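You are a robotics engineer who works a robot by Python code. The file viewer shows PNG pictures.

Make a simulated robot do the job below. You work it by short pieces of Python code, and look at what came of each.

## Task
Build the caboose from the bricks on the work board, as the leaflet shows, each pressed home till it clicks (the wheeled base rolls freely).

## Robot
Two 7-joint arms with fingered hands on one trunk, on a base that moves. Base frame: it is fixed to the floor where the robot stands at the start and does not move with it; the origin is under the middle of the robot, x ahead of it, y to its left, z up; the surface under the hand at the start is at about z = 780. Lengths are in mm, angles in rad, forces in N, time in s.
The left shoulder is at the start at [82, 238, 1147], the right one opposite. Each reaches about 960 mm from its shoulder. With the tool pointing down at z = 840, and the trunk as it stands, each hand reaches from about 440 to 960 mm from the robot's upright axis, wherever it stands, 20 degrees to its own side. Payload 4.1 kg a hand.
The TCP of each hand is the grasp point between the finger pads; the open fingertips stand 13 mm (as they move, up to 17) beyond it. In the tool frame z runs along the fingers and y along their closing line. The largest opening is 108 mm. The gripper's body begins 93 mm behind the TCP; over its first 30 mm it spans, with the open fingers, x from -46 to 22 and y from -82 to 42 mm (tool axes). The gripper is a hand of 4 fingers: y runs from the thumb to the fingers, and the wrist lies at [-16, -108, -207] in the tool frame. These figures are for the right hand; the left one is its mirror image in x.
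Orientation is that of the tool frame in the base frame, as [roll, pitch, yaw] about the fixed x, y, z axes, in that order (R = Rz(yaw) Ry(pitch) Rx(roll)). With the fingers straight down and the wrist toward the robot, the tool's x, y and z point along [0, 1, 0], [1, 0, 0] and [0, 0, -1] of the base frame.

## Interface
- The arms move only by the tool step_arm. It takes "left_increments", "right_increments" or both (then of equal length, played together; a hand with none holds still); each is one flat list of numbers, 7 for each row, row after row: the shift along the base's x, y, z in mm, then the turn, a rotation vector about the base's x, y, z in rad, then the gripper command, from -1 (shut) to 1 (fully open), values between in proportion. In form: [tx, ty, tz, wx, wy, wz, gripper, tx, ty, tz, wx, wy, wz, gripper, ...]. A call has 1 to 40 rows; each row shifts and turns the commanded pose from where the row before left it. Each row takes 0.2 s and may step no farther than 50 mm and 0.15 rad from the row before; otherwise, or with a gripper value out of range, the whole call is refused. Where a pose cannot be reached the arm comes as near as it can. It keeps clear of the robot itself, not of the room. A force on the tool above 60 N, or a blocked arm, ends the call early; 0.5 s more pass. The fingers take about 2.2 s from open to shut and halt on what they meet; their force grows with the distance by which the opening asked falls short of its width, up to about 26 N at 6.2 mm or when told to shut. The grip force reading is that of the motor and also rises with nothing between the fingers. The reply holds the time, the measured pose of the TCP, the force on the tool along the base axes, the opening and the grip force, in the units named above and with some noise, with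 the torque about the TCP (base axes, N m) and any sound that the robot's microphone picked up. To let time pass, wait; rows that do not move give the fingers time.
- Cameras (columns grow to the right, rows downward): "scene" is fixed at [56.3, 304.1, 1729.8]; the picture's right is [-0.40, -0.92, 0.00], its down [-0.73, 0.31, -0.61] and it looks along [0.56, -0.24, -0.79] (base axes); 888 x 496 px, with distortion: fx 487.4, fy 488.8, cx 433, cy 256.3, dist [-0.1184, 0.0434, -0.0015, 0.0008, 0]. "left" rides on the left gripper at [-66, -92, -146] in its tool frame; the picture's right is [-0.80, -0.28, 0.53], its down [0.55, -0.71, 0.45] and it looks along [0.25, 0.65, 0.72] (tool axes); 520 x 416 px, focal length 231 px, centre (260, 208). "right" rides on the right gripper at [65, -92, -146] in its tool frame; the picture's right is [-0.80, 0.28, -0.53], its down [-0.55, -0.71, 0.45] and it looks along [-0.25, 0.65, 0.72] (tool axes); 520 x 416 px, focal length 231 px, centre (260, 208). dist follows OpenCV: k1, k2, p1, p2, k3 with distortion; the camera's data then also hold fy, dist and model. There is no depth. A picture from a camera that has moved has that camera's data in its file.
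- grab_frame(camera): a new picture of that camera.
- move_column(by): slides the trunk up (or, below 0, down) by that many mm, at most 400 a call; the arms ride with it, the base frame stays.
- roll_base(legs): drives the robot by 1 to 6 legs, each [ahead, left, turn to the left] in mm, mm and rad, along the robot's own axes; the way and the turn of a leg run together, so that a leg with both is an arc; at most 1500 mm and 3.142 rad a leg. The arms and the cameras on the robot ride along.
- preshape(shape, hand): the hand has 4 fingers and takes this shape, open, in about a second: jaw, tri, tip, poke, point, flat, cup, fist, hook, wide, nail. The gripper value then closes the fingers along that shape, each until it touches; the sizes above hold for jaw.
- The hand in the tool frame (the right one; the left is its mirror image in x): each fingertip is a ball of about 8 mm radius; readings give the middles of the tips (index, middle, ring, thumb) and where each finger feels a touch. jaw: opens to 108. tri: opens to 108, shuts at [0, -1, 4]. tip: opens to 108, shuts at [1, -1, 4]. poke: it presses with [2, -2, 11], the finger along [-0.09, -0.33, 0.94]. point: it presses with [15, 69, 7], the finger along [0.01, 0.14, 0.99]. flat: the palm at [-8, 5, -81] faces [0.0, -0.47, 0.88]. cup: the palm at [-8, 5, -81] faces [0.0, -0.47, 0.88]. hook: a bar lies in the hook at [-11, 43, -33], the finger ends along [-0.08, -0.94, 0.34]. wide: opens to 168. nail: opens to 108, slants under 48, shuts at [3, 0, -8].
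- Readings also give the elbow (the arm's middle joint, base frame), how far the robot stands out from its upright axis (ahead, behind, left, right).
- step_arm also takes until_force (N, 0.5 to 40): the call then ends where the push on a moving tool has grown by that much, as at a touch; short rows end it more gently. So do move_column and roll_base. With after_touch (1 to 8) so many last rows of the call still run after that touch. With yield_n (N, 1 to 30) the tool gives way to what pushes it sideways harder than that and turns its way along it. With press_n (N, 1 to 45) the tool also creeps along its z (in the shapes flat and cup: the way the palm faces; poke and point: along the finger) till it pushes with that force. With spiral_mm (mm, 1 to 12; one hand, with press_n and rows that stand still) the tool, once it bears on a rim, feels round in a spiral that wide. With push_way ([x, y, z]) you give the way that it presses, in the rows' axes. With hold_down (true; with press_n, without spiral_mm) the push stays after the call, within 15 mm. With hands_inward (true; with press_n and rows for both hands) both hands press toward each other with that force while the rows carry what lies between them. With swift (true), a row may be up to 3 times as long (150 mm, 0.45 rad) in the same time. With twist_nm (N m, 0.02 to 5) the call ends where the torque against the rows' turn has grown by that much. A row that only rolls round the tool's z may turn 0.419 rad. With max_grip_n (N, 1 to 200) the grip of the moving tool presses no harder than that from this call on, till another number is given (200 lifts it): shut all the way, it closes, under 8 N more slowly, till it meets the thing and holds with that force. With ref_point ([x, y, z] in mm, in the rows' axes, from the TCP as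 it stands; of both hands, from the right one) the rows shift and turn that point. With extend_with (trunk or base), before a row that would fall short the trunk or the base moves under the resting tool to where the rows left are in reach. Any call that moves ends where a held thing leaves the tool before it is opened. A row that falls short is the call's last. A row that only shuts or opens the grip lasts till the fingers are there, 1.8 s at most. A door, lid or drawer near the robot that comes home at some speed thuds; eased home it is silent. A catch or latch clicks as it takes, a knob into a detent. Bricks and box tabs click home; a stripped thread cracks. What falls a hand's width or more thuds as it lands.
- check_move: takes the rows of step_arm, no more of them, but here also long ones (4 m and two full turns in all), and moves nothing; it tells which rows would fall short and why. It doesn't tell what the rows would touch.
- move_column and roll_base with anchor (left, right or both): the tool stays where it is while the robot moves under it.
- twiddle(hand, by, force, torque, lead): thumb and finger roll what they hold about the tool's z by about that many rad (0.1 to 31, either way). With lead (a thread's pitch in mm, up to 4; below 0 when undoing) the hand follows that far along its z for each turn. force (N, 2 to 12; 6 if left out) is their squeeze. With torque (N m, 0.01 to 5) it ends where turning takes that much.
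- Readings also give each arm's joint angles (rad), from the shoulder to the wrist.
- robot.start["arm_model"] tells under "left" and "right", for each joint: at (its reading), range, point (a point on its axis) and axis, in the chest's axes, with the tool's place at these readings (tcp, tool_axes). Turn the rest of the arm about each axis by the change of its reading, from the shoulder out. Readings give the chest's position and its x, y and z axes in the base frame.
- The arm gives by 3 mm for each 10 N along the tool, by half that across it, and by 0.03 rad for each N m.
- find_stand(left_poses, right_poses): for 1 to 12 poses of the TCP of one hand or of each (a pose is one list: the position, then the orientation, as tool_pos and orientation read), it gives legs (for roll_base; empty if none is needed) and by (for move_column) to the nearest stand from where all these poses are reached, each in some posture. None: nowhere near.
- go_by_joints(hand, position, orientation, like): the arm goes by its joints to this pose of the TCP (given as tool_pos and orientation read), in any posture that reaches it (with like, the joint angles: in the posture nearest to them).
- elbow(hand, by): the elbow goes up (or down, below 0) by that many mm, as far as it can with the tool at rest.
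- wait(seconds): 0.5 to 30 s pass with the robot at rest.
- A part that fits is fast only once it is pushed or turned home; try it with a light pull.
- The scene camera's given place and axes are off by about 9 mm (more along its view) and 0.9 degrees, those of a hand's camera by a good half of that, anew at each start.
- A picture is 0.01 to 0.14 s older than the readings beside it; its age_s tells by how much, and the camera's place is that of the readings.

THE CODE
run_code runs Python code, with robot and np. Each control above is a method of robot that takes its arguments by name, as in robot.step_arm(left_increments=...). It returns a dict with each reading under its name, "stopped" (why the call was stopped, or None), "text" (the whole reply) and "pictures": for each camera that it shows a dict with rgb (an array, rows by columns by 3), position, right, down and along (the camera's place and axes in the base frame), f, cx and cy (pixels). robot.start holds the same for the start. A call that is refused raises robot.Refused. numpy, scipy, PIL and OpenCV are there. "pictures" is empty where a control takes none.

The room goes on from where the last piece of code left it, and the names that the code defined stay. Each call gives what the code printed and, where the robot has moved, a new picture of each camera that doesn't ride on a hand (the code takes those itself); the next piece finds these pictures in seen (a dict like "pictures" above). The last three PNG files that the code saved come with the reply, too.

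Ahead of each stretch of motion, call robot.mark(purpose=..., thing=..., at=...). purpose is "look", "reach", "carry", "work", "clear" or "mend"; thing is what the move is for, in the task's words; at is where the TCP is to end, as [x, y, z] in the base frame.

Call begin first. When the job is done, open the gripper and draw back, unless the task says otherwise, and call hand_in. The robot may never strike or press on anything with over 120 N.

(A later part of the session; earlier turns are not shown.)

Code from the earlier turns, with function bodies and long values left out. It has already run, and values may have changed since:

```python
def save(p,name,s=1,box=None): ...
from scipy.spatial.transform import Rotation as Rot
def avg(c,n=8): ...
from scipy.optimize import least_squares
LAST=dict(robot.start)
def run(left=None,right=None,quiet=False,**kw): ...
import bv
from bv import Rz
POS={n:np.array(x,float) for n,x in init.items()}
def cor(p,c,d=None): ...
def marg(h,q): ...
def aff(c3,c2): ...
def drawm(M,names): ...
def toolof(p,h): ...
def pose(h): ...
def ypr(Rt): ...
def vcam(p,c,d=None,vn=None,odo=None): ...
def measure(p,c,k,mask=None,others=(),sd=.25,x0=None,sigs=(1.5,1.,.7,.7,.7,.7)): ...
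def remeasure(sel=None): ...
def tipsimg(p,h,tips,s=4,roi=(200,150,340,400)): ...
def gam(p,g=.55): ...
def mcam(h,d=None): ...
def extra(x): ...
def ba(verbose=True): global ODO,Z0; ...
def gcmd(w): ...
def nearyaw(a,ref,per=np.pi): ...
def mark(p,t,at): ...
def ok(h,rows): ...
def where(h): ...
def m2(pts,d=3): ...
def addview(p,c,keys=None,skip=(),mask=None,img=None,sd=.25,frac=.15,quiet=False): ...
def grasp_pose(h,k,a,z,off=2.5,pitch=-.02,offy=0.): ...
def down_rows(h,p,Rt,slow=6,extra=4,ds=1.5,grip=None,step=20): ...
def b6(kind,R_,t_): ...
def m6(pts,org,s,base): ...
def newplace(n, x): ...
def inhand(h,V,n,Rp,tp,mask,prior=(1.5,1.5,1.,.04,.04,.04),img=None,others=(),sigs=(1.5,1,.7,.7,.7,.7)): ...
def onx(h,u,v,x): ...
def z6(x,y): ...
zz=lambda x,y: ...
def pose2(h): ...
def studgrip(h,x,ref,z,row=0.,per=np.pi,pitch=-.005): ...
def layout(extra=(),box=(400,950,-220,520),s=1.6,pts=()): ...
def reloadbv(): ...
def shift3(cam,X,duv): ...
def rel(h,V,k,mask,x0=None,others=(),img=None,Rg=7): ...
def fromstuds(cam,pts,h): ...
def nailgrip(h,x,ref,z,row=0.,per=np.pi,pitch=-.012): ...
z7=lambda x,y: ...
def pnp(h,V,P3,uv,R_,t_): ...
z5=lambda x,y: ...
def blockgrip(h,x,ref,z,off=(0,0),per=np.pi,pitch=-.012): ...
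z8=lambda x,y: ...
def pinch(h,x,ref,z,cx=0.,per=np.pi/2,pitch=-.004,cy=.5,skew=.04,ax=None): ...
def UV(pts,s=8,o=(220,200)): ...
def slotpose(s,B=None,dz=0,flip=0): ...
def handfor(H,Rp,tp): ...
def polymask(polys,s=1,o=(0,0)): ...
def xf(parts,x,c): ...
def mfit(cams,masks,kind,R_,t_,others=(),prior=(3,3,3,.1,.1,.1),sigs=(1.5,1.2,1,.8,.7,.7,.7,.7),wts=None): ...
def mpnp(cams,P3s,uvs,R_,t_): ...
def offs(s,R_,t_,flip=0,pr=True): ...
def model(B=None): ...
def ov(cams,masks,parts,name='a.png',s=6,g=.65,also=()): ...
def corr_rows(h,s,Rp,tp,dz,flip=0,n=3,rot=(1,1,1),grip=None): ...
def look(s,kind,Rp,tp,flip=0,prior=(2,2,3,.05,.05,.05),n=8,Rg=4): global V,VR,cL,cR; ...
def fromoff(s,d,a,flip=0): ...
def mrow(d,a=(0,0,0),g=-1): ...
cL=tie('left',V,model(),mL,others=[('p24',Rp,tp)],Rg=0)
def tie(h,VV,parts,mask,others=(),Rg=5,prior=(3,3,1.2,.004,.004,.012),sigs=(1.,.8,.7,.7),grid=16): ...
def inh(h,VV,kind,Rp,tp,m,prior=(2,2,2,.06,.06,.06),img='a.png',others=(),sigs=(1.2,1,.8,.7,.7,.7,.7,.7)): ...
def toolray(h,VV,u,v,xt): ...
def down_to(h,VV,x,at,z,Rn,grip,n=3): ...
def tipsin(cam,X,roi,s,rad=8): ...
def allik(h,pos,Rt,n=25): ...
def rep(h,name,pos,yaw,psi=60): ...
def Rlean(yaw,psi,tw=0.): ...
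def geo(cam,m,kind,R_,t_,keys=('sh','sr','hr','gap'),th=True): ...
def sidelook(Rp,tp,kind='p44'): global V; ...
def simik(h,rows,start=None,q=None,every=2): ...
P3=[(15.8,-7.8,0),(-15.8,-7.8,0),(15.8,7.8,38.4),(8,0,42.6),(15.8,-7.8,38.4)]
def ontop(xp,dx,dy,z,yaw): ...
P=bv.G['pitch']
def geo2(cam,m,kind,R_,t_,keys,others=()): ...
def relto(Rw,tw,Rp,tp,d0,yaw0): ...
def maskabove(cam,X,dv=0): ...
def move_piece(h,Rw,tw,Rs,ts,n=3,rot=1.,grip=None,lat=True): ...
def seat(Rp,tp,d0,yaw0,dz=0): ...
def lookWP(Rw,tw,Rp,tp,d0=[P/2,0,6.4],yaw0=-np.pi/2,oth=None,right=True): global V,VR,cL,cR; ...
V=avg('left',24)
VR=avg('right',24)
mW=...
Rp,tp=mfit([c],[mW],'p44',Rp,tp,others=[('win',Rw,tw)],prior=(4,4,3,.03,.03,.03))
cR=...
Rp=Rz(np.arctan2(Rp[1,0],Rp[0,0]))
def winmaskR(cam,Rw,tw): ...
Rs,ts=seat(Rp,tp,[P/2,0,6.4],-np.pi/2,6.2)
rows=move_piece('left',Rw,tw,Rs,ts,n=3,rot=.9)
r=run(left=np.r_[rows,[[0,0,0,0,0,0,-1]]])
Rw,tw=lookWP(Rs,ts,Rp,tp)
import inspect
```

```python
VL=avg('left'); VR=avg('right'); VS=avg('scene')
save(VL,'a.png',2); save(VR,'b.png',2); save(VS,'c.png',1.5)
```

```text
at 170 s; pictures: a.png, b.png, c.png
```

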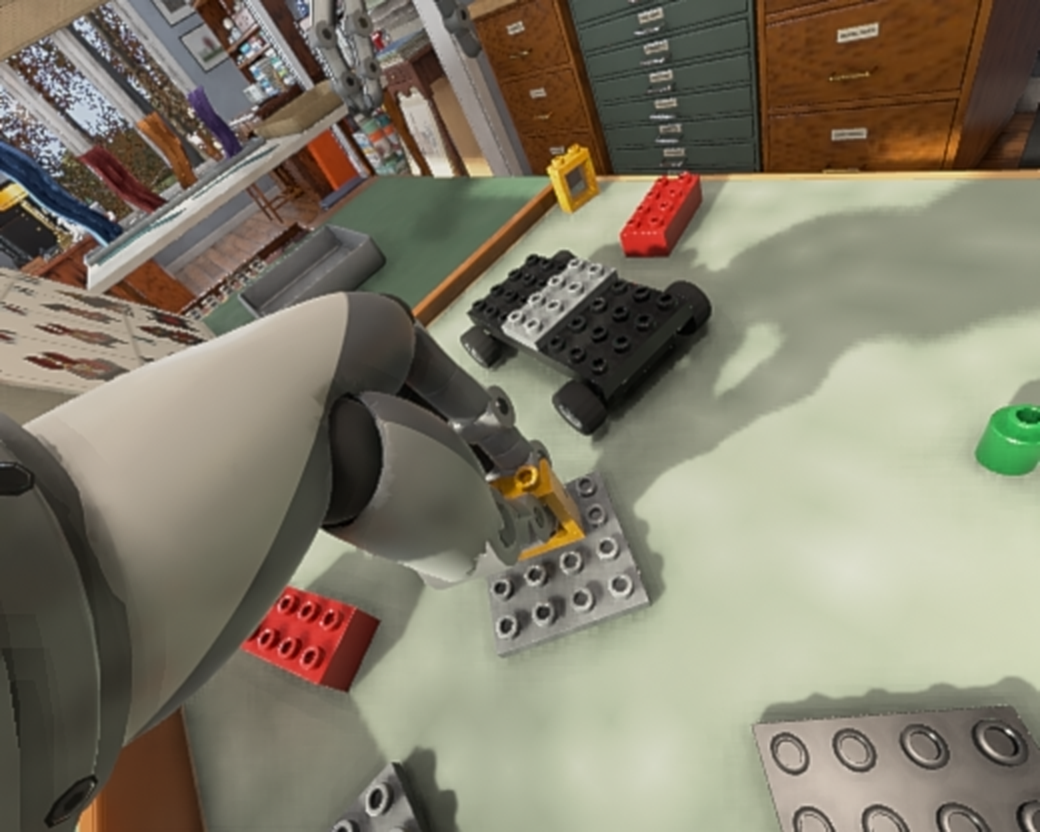

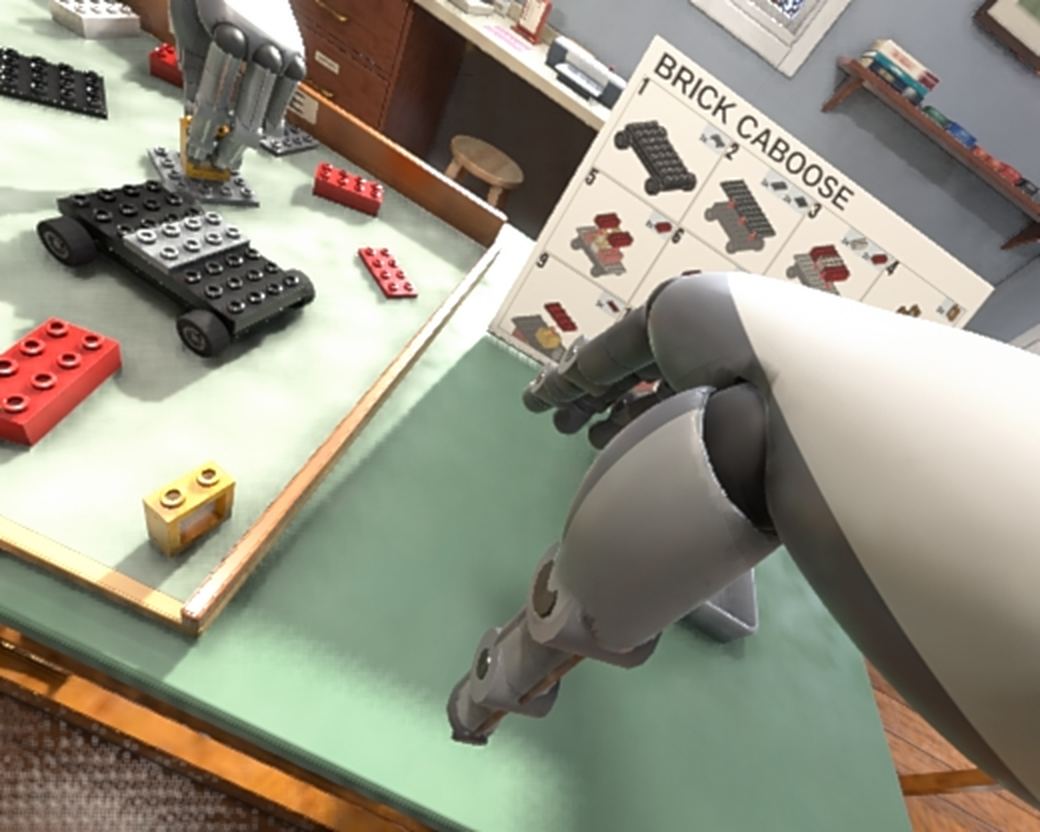

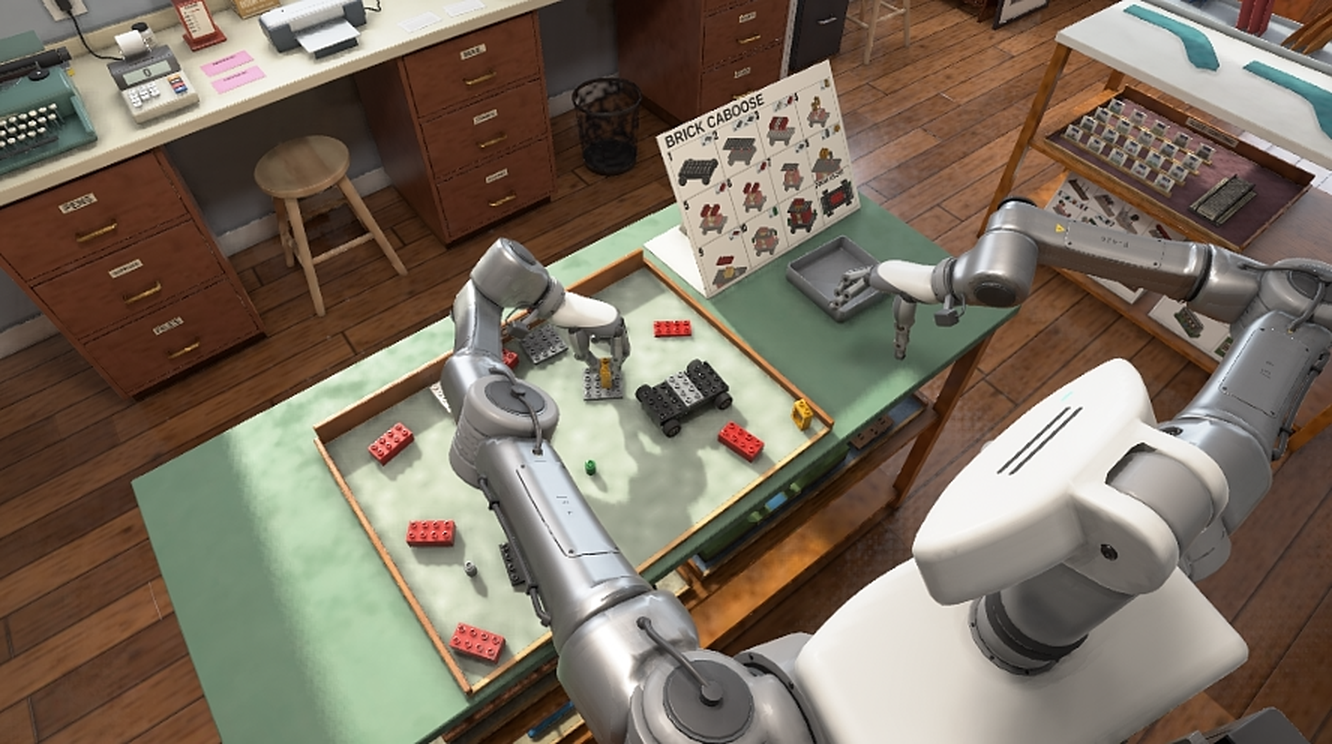

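```python
print(P3)
uvL=UV([(580,632),(242,755),(377,238),(283,335),(412,408)],10,(235,205))
P3R=[(15.8,7.8,0),(-15.8,7.8,0),(15.8,7.8,38.4)]
uvR=UV([(255,540),(558,575),(213,130)],14,(75,50))
print(bv.proj(cL,np.array(P3)@Rw.T+tw),uvL)
print(bv.proj(cR,np.array(P3R)@Rw.T+tw),uvR)
Rw2,tw2=mpnp([cL,cR],[P3,P3R],[uvL,uvR],Rw,tw)
relto(Rw2,tw2,Rp,tp,[P/2,0,6.4],-np.pi/2)
ov([cL,cR],[None,None],[('win',Rw2,tw2),('p44',Rp,tp)],s=7)
save(gam(cL,.7),'b.png',10,(235,205,335,300))
```

```text
[(15.8, -7.8, 0), (-15.8, -7.8, 0), (15.8, 7.8, 38.4), (8, 0, 42.6), (15.8, -7.8, 38.4)]
[[292.2  267.8 ]
 [257.79 280.81]
 [270.28 226.81]
 [260.11 235.27]
 [273.86 242.63]] [(292.55, 267.75), (258.75, 280.05), (272.25, 228.35), (262.85, 238.05), (275.75, 245.35)]
[[ 92.51  87.56]
 [114.38  90.59]
 [ 93.23  64.72]] [(92.75, 88.10714285714286), (114.39285714285714, 90.60714285714286), (89.75, 58.82142857142857)]
  pnp res 2.76
  rel [-1.29 -2.67  7.63] rot deg [-0.34 -2.9  -2.19]
at 170 s; pictures: a.png, b.png
```

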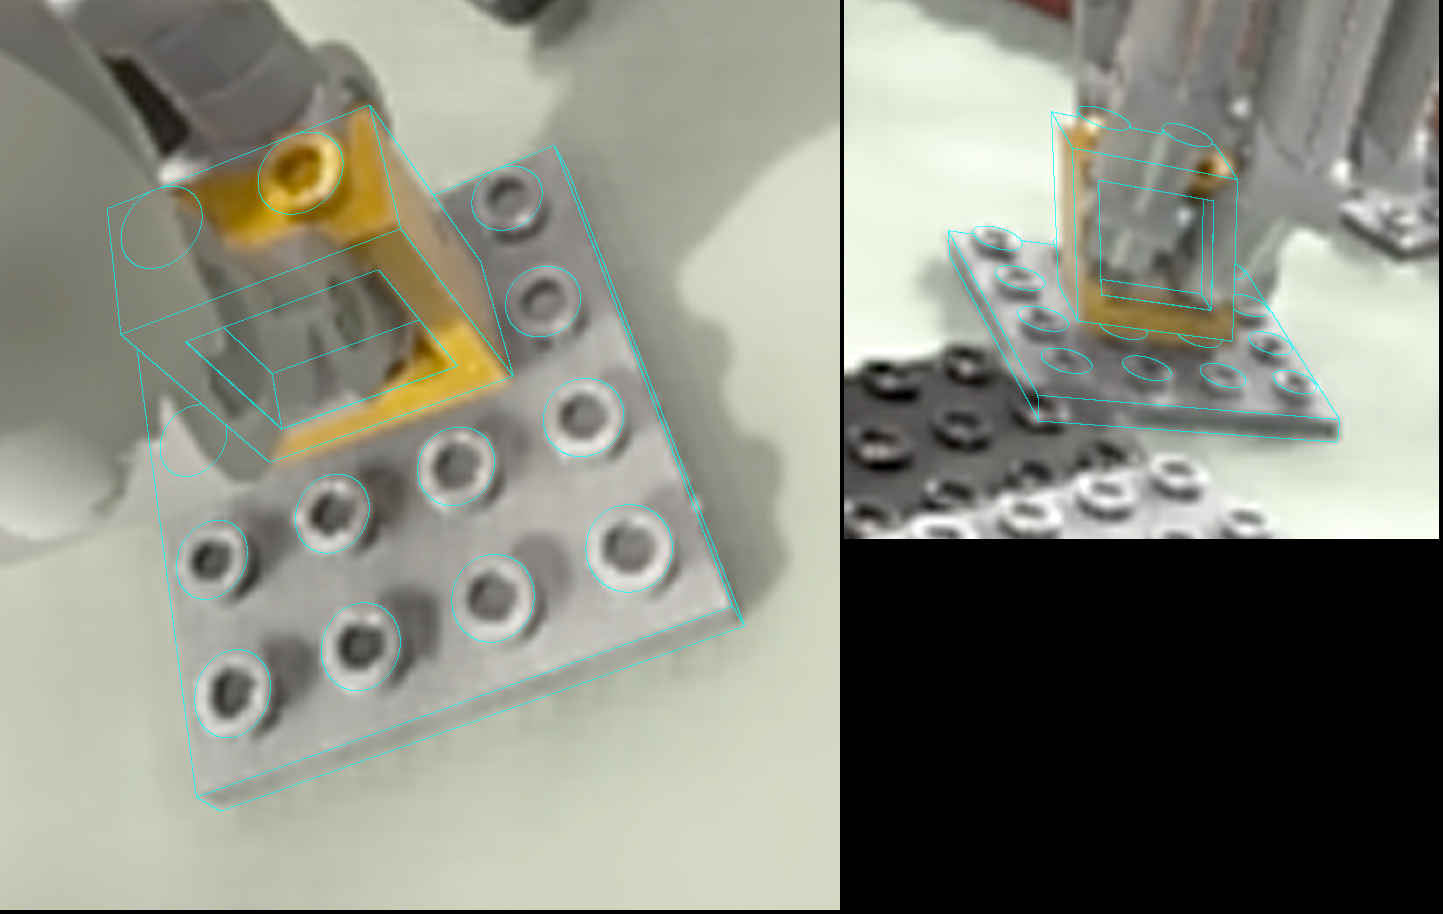

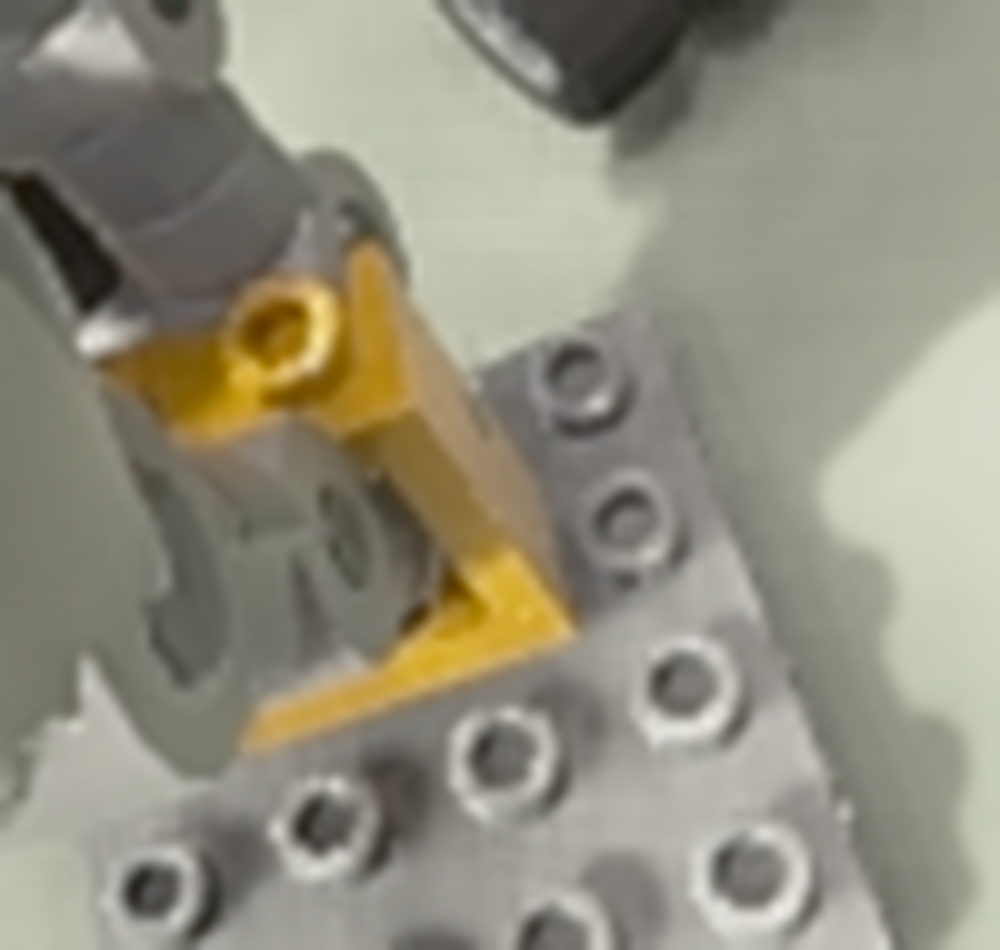

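```python
P3R=[(15.8,7.8,0),(-15.8,7.8,0),(15.8,-7.8,38.4)]
Rw2,tw2=mpnp([cL,cR],[P3,P3R],[uvL,uvR],Rw,tw)
relto(Rw2,tw2,Rp,tp,[P/2,0,6.4],-np.pi/2)
Rw3,tw3=mfit([cL,cR],[mW,winmaskR(cR,Rw2,tw2)],'win',Rw2,tw2,others=[('p44',Rp,tp)],sigs=(.8,.7,.7,.7,.7))
relto(Rw3,tw3,Rp,tp,[P/2,0,6.4],-np.pi/2)
ov([cL,cR],[None,None],[('win',Rw2,tw2),('p44',Rp,tp)],s=7)
ov([cL,cR],[mW,winmaskR(cR,Rw2,tw2)],[('win',Rw3,tw3),('p44',Rp,tp)],s=7,name='b.png')
```

```text
pnp res 0.66
  rel [-0.57 -2.1   5.04] rot deg [-0.61 -0.78 -1.95]
  mfit d [ 0.28  0.53  0.42  0.36 -0.19  0.23] sd [0.23 0.25 0.3  0.42 0.38 0.64] sc [22, 18] last 0.13
  rel [-1.16 -2.02  5.46] rot deg [-0.56 -0.37 -1.71]
at 170 s; pictures: a.png, b.png
```

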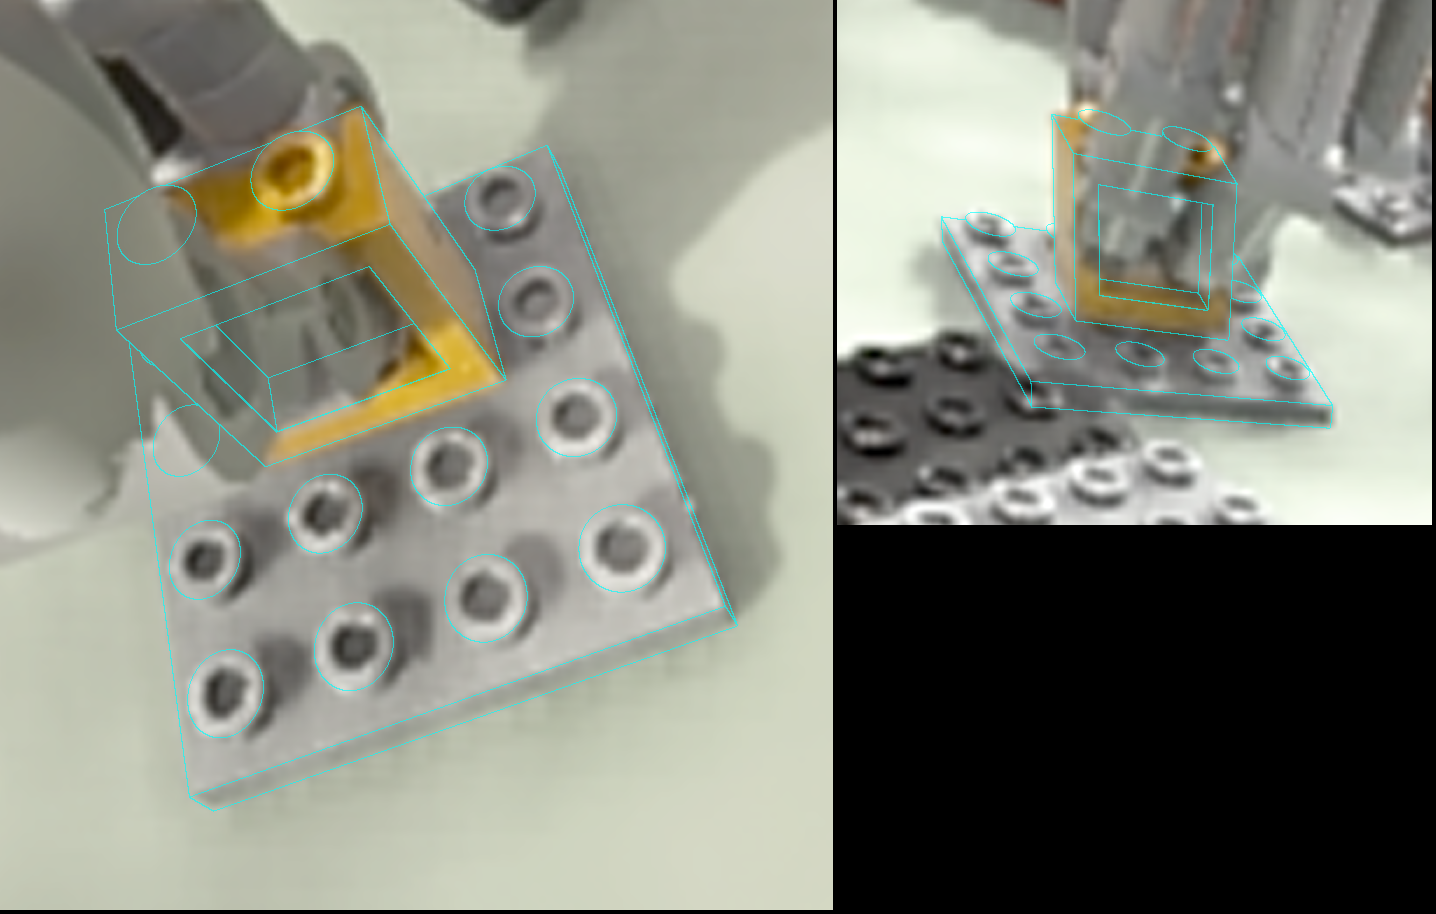

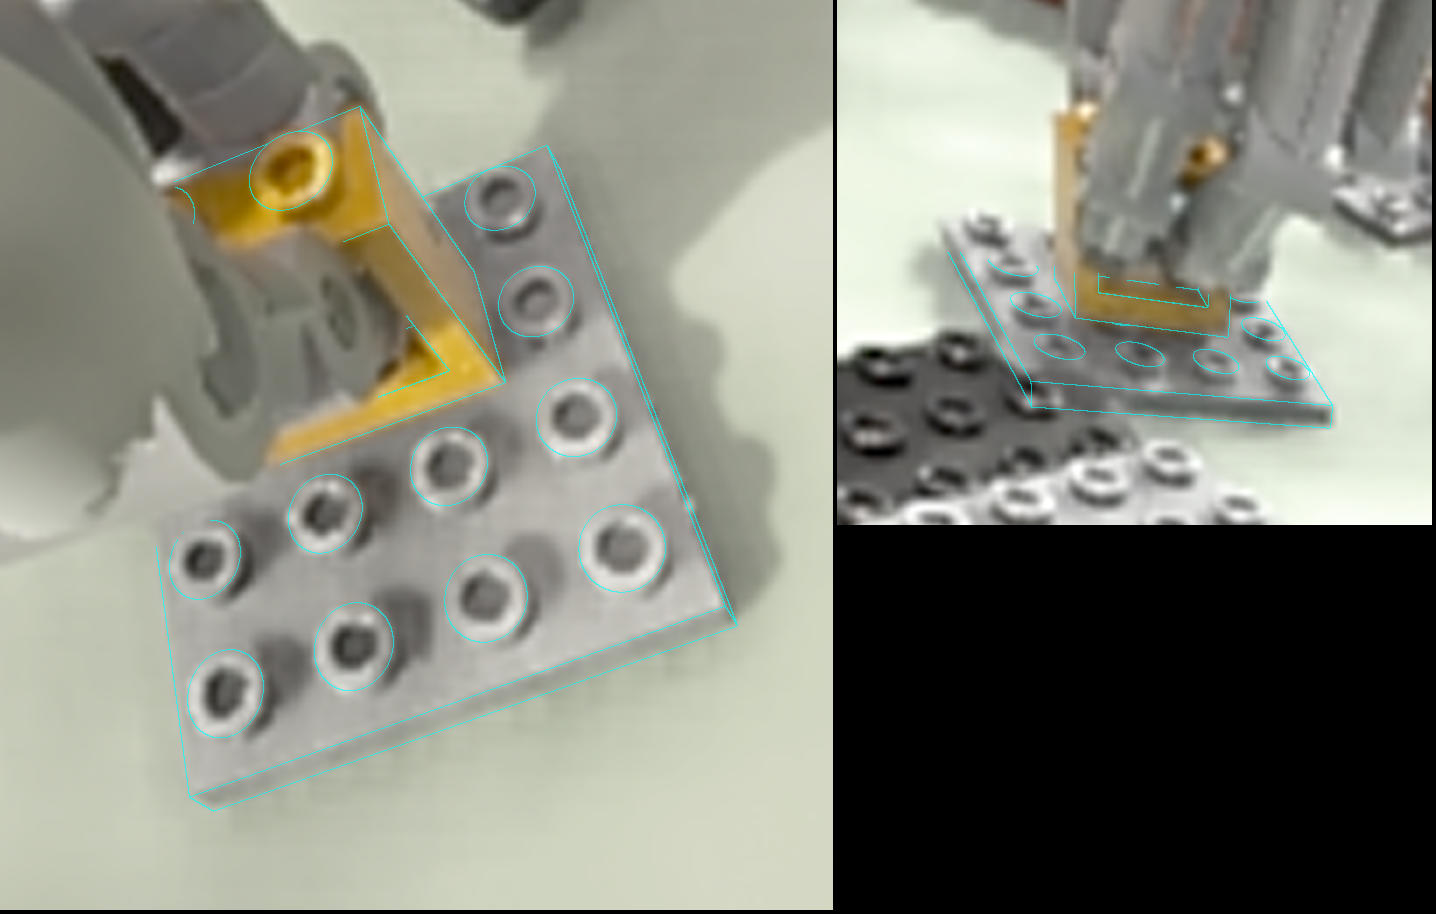

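```python
Rw=Rot.from_matrix([Rw2,Rw3]).mean().as_matrix(); tw=(tw2+tw3)/2
d0=[P/2,0,6.4]
Rs,ts=seat(Rp,tp,d0,-np.pi/2,dz=4.6)
rows=move_piece('left',Rw,tw,Rs,ts,n=2)
rows=np.vstack([rows,[0,0,0,0,0,0,-1]])
print(rows.round(3))
p,_=pose('left')
mark('carry','window (as a handle) onto the grey 4x4 plate',p+rows[:,:3].sum(0))
r=run(left=rows)
Rw,tw=lookWP(Rs,ts,Rp,tp)
```

```text
[[ 0.63 -0.8  -0.31  0.   -0.01  0.02 -1.  ]
 [ 0.63 -0.8  -0.31  0.   -0.01  0.02 -1.  ]
 [ 0.    0.    0.    0.    0.    0.   -1.  ]]
t 170.9 stopped: None
  left pos [768.7, 78.2, 824.8] ori [3.05, 0.167, -0.243] F [-0.1, 0.1, -0.1] T [0.02, 0.0, -0.01] w 0.0 gf 13.1
   left_touch : [[-11.2, 5.0, 2.5], [11.2, 5.4, 4.9], None, [-2.4, -2.6, -0.2]]
   left joints allow a turn about the tool's z of : [0.0, -1.396]
  tie left [-0.62  1.46 -0.44 -0.05  0.09 -0.04] sc 26 coarse [2. 1.] 0.59/0.22
  tie right [ 1.3   7.09 -1.33  0.03  0.01 -0.06] sc 31 coarse [-2. -2.] 0.53/0.29
  mfit d [ 1.32 -0.31  0.71 -1.43 -0.94  2.95] sd [0.22 0.25 0.31 0.4  0.36 0.61] sc [21, 17] last 0.16
  rel [-0.14  1.35  5.31] rot deg [ 1.35 -1.04  2.95]
at 171 s; pictures: scene, a.png
```

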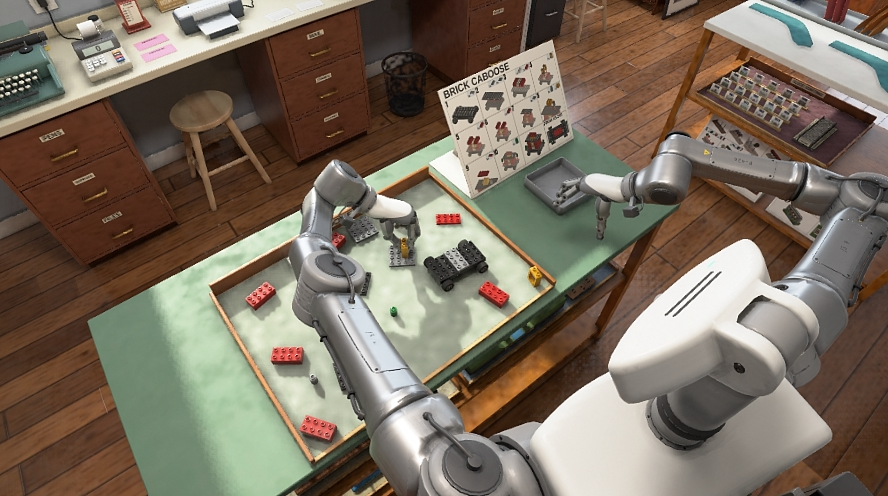

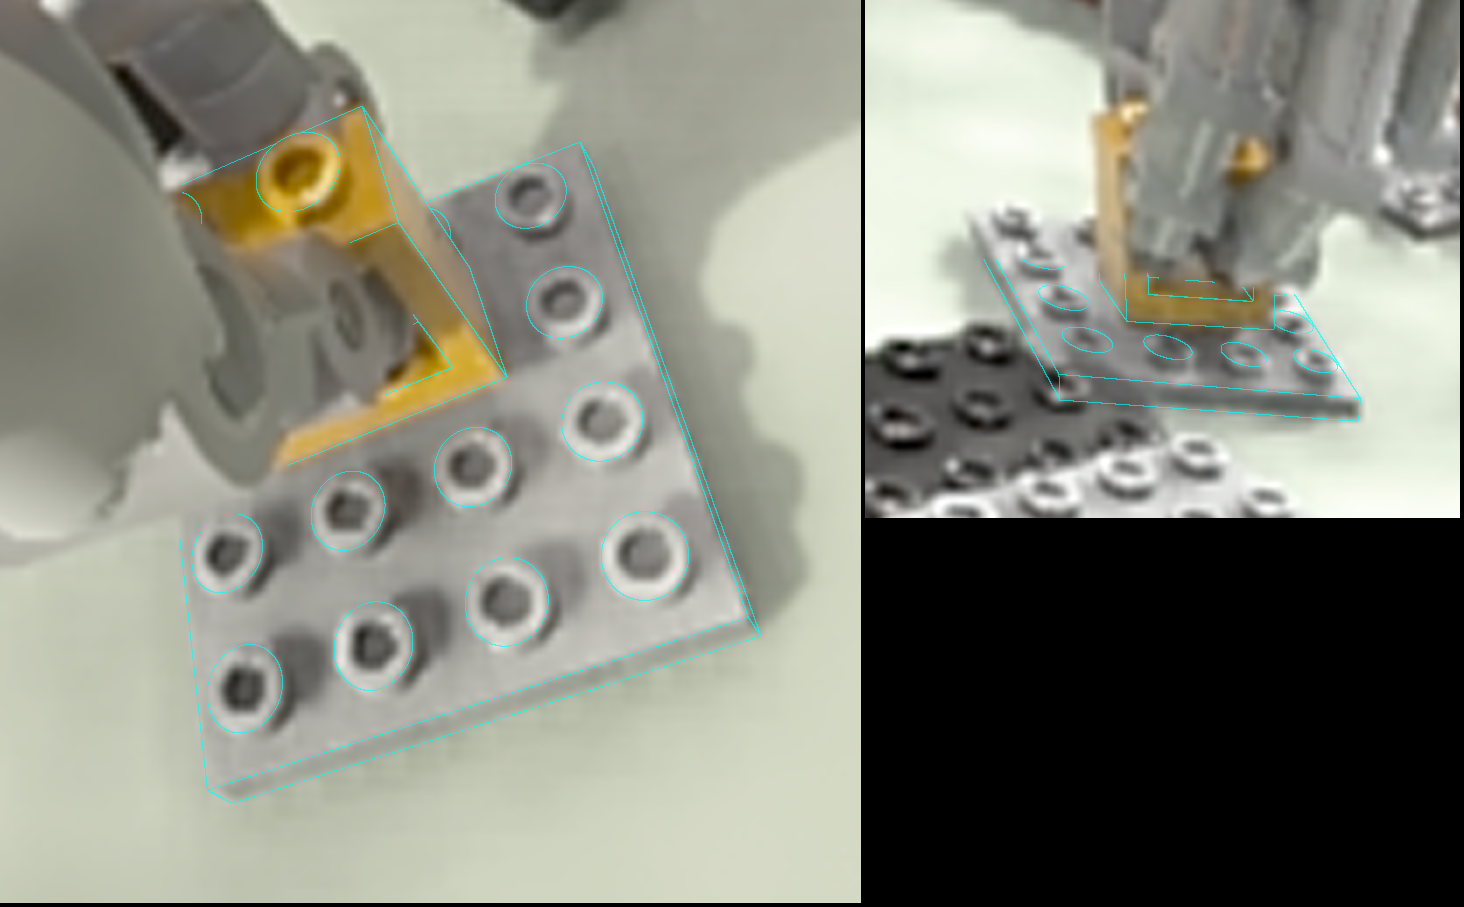

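```python
Rs,ts=seat(Rp,tp,d0,-np.pi/2,dz=4.6)
rows=move_piece('left',Rw,tw,Rs,ts,n=1)
rows=np.vstack([rows,[0,0,-1.5,0,0,0,-1],[0,0,-1.5,0,0,0,-1]])
print(rows.round(3))
r=run(left=rows,until_force=3)
Rs,ts=seat(Rp,tp,d0,-np.pi/2,dz=3)
Rw,tw=lookWP(Rs,ts,Rp,tp)
```

```text
[[-0.84 -0.21 -0.65  0.03  0.02 -0.05 -1.  ]
 [ 0.    0.   -1.5   0.    0.    0.   -1.  ]
 [ 0.    0.   -1.5   0.    0.    0.   -1.  ]]
t 172.2 stopped: None
  left pos [769.5, 77.6, 821.2] ori [3.071, 0.188, -0.292] F [-0.8, 0.5, 1.7] T [0.01, -0.01, -0.02] w 0.0 gf 13.0
   left_touch : [[-10.4, -1.2, 3.7], [13.9, -0.5, 2.7], None, [0.5, -9.1, 3.1]]
   left joints allow a turn about the tool's z of : [0.0, -1.396]
  tie left [ 2.42  2.19 -0.29  0.04  0.02  2.53] sc 29 coarse [-1.  4.] 0.04/0.03
  tie right [ 9.77  8.91 -2.1  -0.02 -0.01  0.59] sc 33 coarse [ 2. -3.] 0.24/0.20
  mfit d [-0.65 -0.01 -0.51  0.03  2.74  2.34] sd [0.47 0.4  0.41 0.86 0.83 1.21] sc [23, 31] last 0.4
  rel [ 0.22 -0.61  2.49] rot deg [-2.6  -0.87  2.34]
at 175 s; pictures: scene, a.png
```

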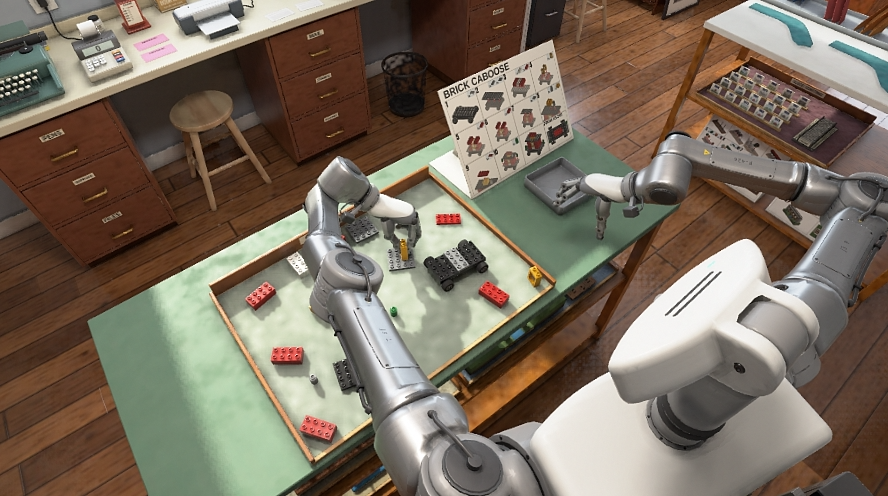

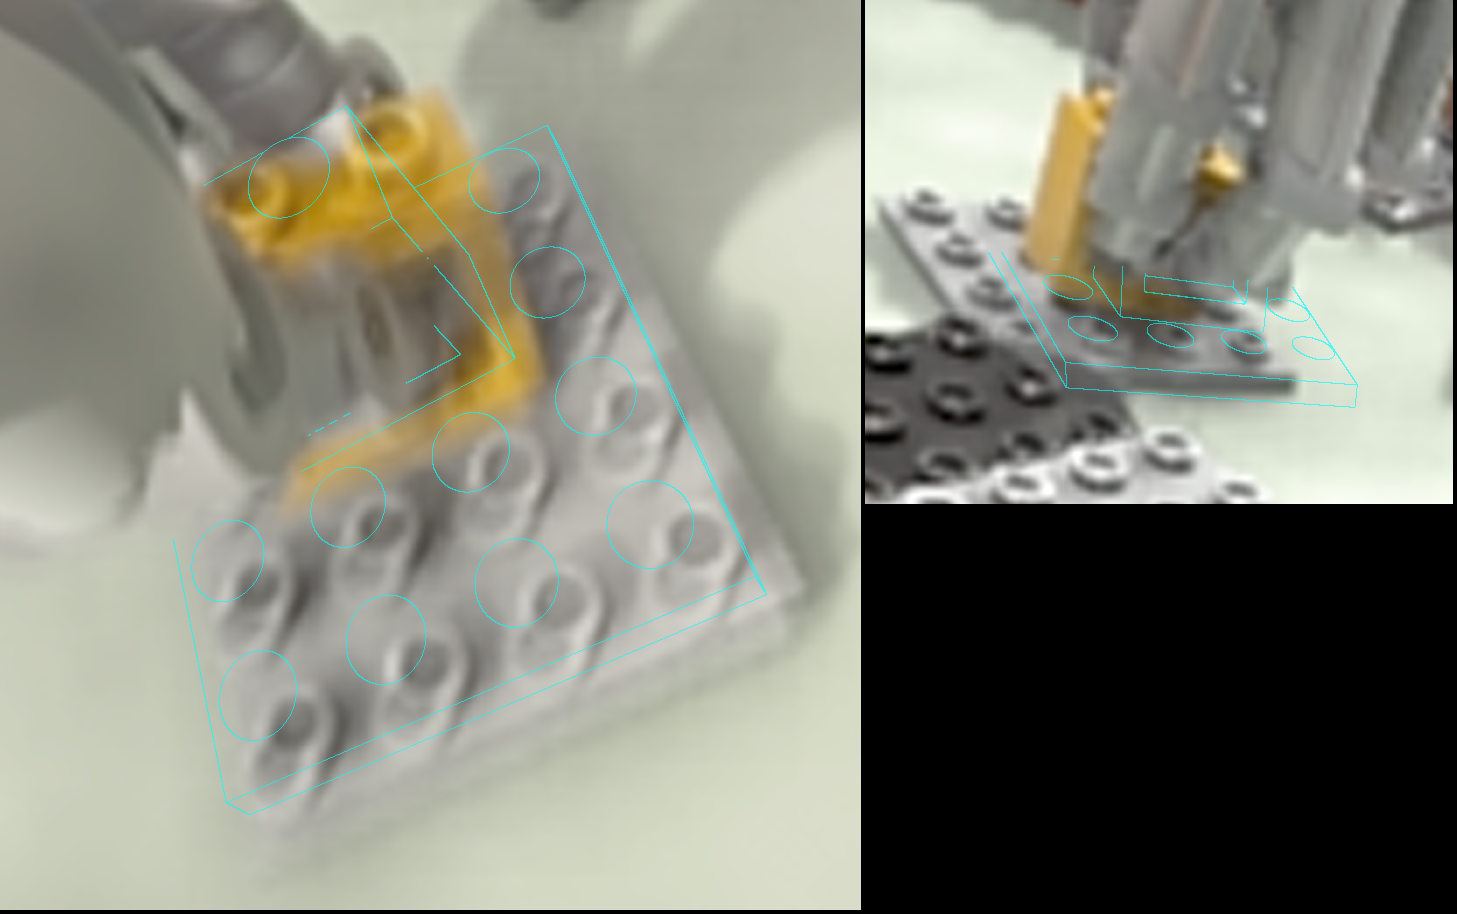

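```python
print(LAST['text'])
V=avg('left',8);VR=avg('right',8)
save(gam(V,.7),'a.png',8,(220,190,350,320)); save(gam(VR,.7),'b.png',12,(55,40,145,120))
```

```text
time: 172.2
left_tool_pos: [769.5, 77.6, 821.2]
left_orientation: [3.071, 0.188, -0.292]
left_wrist_force: [-0.8, 0.5, 1.7]
left_ft_torque: [0.01, -0.01, -0.02]
left_grip_width: 0.0
left_grip_force: 13.0
left_shape: tri
left_fingertips: [[-8.4, -2.2, 2.2], [11.4, -1.1, 1.7], [27.0, -4.3, -70.9], [-1.3, -11.5, 4.5]]
left_touch: [[-10.4, -1.2, 3.7], [13.9, -0.5, 2.7], -, [0.5, -9.1, 3.1]]
left_joint angles: [1.37, 0.384, -1.831, 0.354, -0.38, 1.517, 1.375]
left_elbow: [527.7, 258.2, 1076.8]
right_tool_pos: [614.6, -289.0, 919.6]
right_orientation: [3.019, -0.126, 1.866]
right_wrist_force: [0.4, 0.0, 0.4]
right_ft_torque: [0.0, 0.01, 0.0]
right_grip_width: 107.6
right_grip_force: 0.0
right_shape: jaw
right_fingertips: [[9.5, 61.4, 4.8], [-9.2, 62.2, 4.7], [-27.8, 61.8, 0.0], [-6.6, -61.1, 2.4]]
right_joint angles: [0.721, 1.51, -0.749, 2.053, -1.878, 0.764, -2.538]
right_elbow: [263.4, -600.5, 1154.4]
left joints allow a turn about the tool's z of: [0.0, -1.396]
trunk travel left (down, up): [-647.0, 293.0]
robot x, y, heading: [61.3, 2.4, -0.007]
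stands out: [842.0, 289.0, 334.0, 677.0]
chest position: [67.6, -1.1, 1140.4]
chest axes: [[1.0, -0.0019, -0.0045], [0.0019, 1.0, 0.0014], [0.0045, -0.0014, 1.0]]
at 176 s; pictures: a.png, b.png
```

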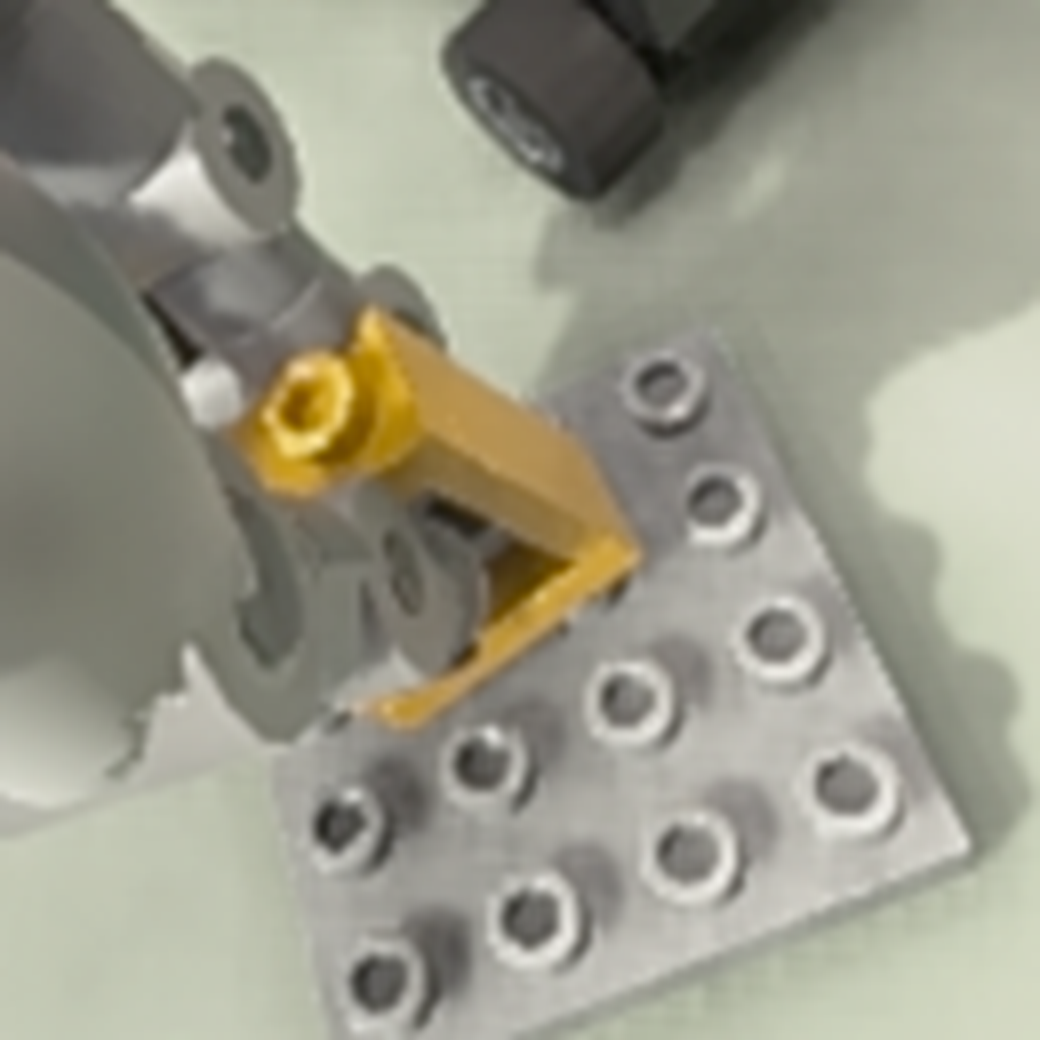

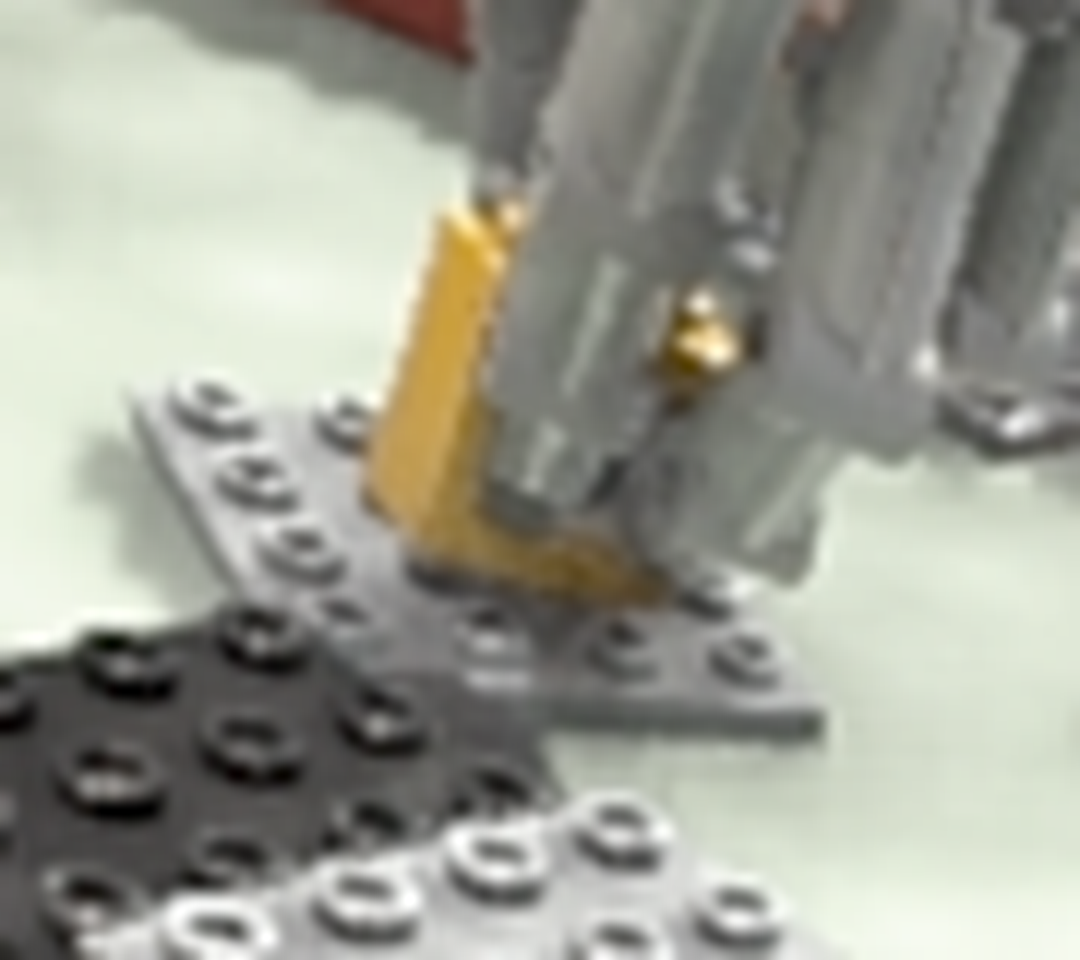

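```python
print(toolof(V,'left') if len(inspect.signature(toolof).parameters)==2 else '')
```

```text
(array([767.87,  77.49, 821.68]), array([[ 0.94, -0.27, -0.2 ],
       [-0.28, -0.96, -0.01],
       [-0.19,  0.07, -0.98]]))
at 176 s; pictures: none, as the robot has not moved
```

```python
S8=lambda pts:UV(pts,8,(220,190))
# plate studs in plate frame (x: towards fingers, y: towards left in picture)
Pp=[(1.5*P,-1.5*P,10.6),(.5*P,-1.5*P,10.6),(-.5*P,-1.5*P,10.6),(-1.5*P,-1.5*P,10.6),(-.5*P,1.5*P,10.6),(-1.5*P,1.5*P,10.6),(-.5*P,.5*P,10.6),(-1.5*P,.5*P,10.6),(-1.5*P,-.5*P,10.6)]
uv=S8([(660,385),(716,502),(778,636),(847,786),(340,823),(381,982),(480,763),(531,917),(687,853)])
cL=cor(V,'left')
print(bv.proj(cL,np.array(Pp)@Rp.T+tp)[:3],uv[:3])
f=lambda x:(bv.proj(cL,np.array(Pp)@Rz(x[2]).T+np.r_[x[:2],tp[2]])-np.array(uv)).ravel()
s=least_squares(f,[tp[0],tp[1],np.arctan2(Rp[1,0],Rp[0,0])]);print(s.x[:2],np.degrees(s.x[2]),np.abs(s.fun).max())
Rp=Rz(s.x[2]);tp=np.r_[s.x[:2],tp[2]]
cL=tie('left',V,[('p44',Rp,tp)],mW,Rg=0,prior=(4,4,2,.004,.004,.03))
cR=tie('right',VR,[('p44',Rp,tp)],None,others=model(),Rg=5,prior=(6,6,1.5,.002,.002,.02),grid=12)
uvL=S8([(640,555),(410,730),(372,308),(308,400),(420,435)])
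S12=lambda pts:UV(pts,12,(55,40))
uvR=S12([(420,548),(445,210),(365,490)])
Rw,tw=mpnp([cL,cR],[P3,[(15.8,7.8,0),(15.8,-7.8,38.4),(15.8,-7.8,0)]],[uvL,uvR],Rw,tw)
relto(Rw,tw,Rp,tp,d0,-np.pi/2)
ov([cL,cR],[None,None],[('win',Rw,tw),('p44',Rp,tp)],s=7)
```

```text
[[290.4  238.15]
 [295.89 252.79]
 [302.03 269.14]] [(302.0625, 237.6875), (309.0625, 252.3125), (316.8125, 269.0625)]
[761.94  89.86] -107.38875708113224 0.4001338017590115
  tie left [ 0.08  0.3   1.06 -0.12  0.13 -0.03] sc 30 
  tie right [ 0.82  3.54 -0.62  0.01 -0.   -0.32] sc 31 coarse [-1. -1.] 0.38/0.20
  pnp res 0.75
  rel [1.22 0.57 5.22] rot deg [-15.58  -1.29   4.57]
at 176 s; pictures: a.png
```

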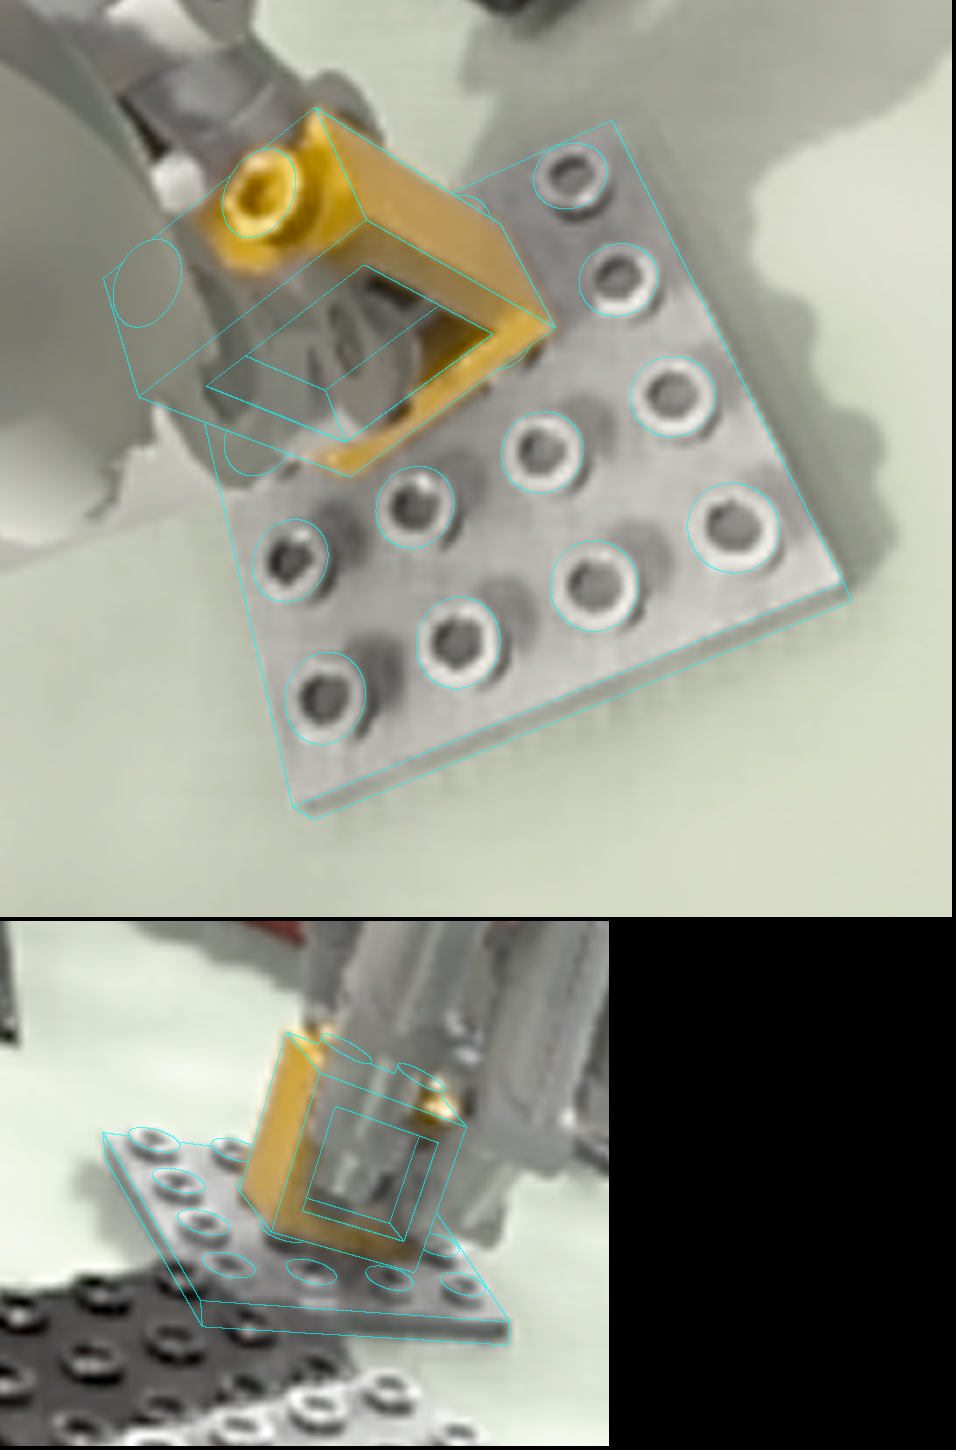

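```python
p,Rt=pose('left')
mark('clear','window on the grey 4x4 plate',p)
gs=[gcmd(w) for w in (4,10,17,25,34,42,42)]
r=run(left=[[0,0,0,0,0,0,g] for g in gs])
V=avg('left',8);VR=avg('right',8)
save(gam(V,.7),'a.png',8,(220,190,350,320)); save(gam(VR,.7),'b.png',12,(55,40,145,120))
```

```text
t 184.8 stopped: None
  left pos [767.5, 76.2, 821.5] ori [3.071, 0.188, -0.292] F [-0.8, 0.2, -0.6] T [-0.02, -0.01, 0.0] w 37.9 gf 0.0
   left_mean force : [-0.08, 0.01, 0.0]
   right_mean force : [0.05, 0.07, -0.01]
   left joints allow a turn about the tool's z of : [0.0, -1.396]
at 185 s; pictures: scene, a.png, b.png
```

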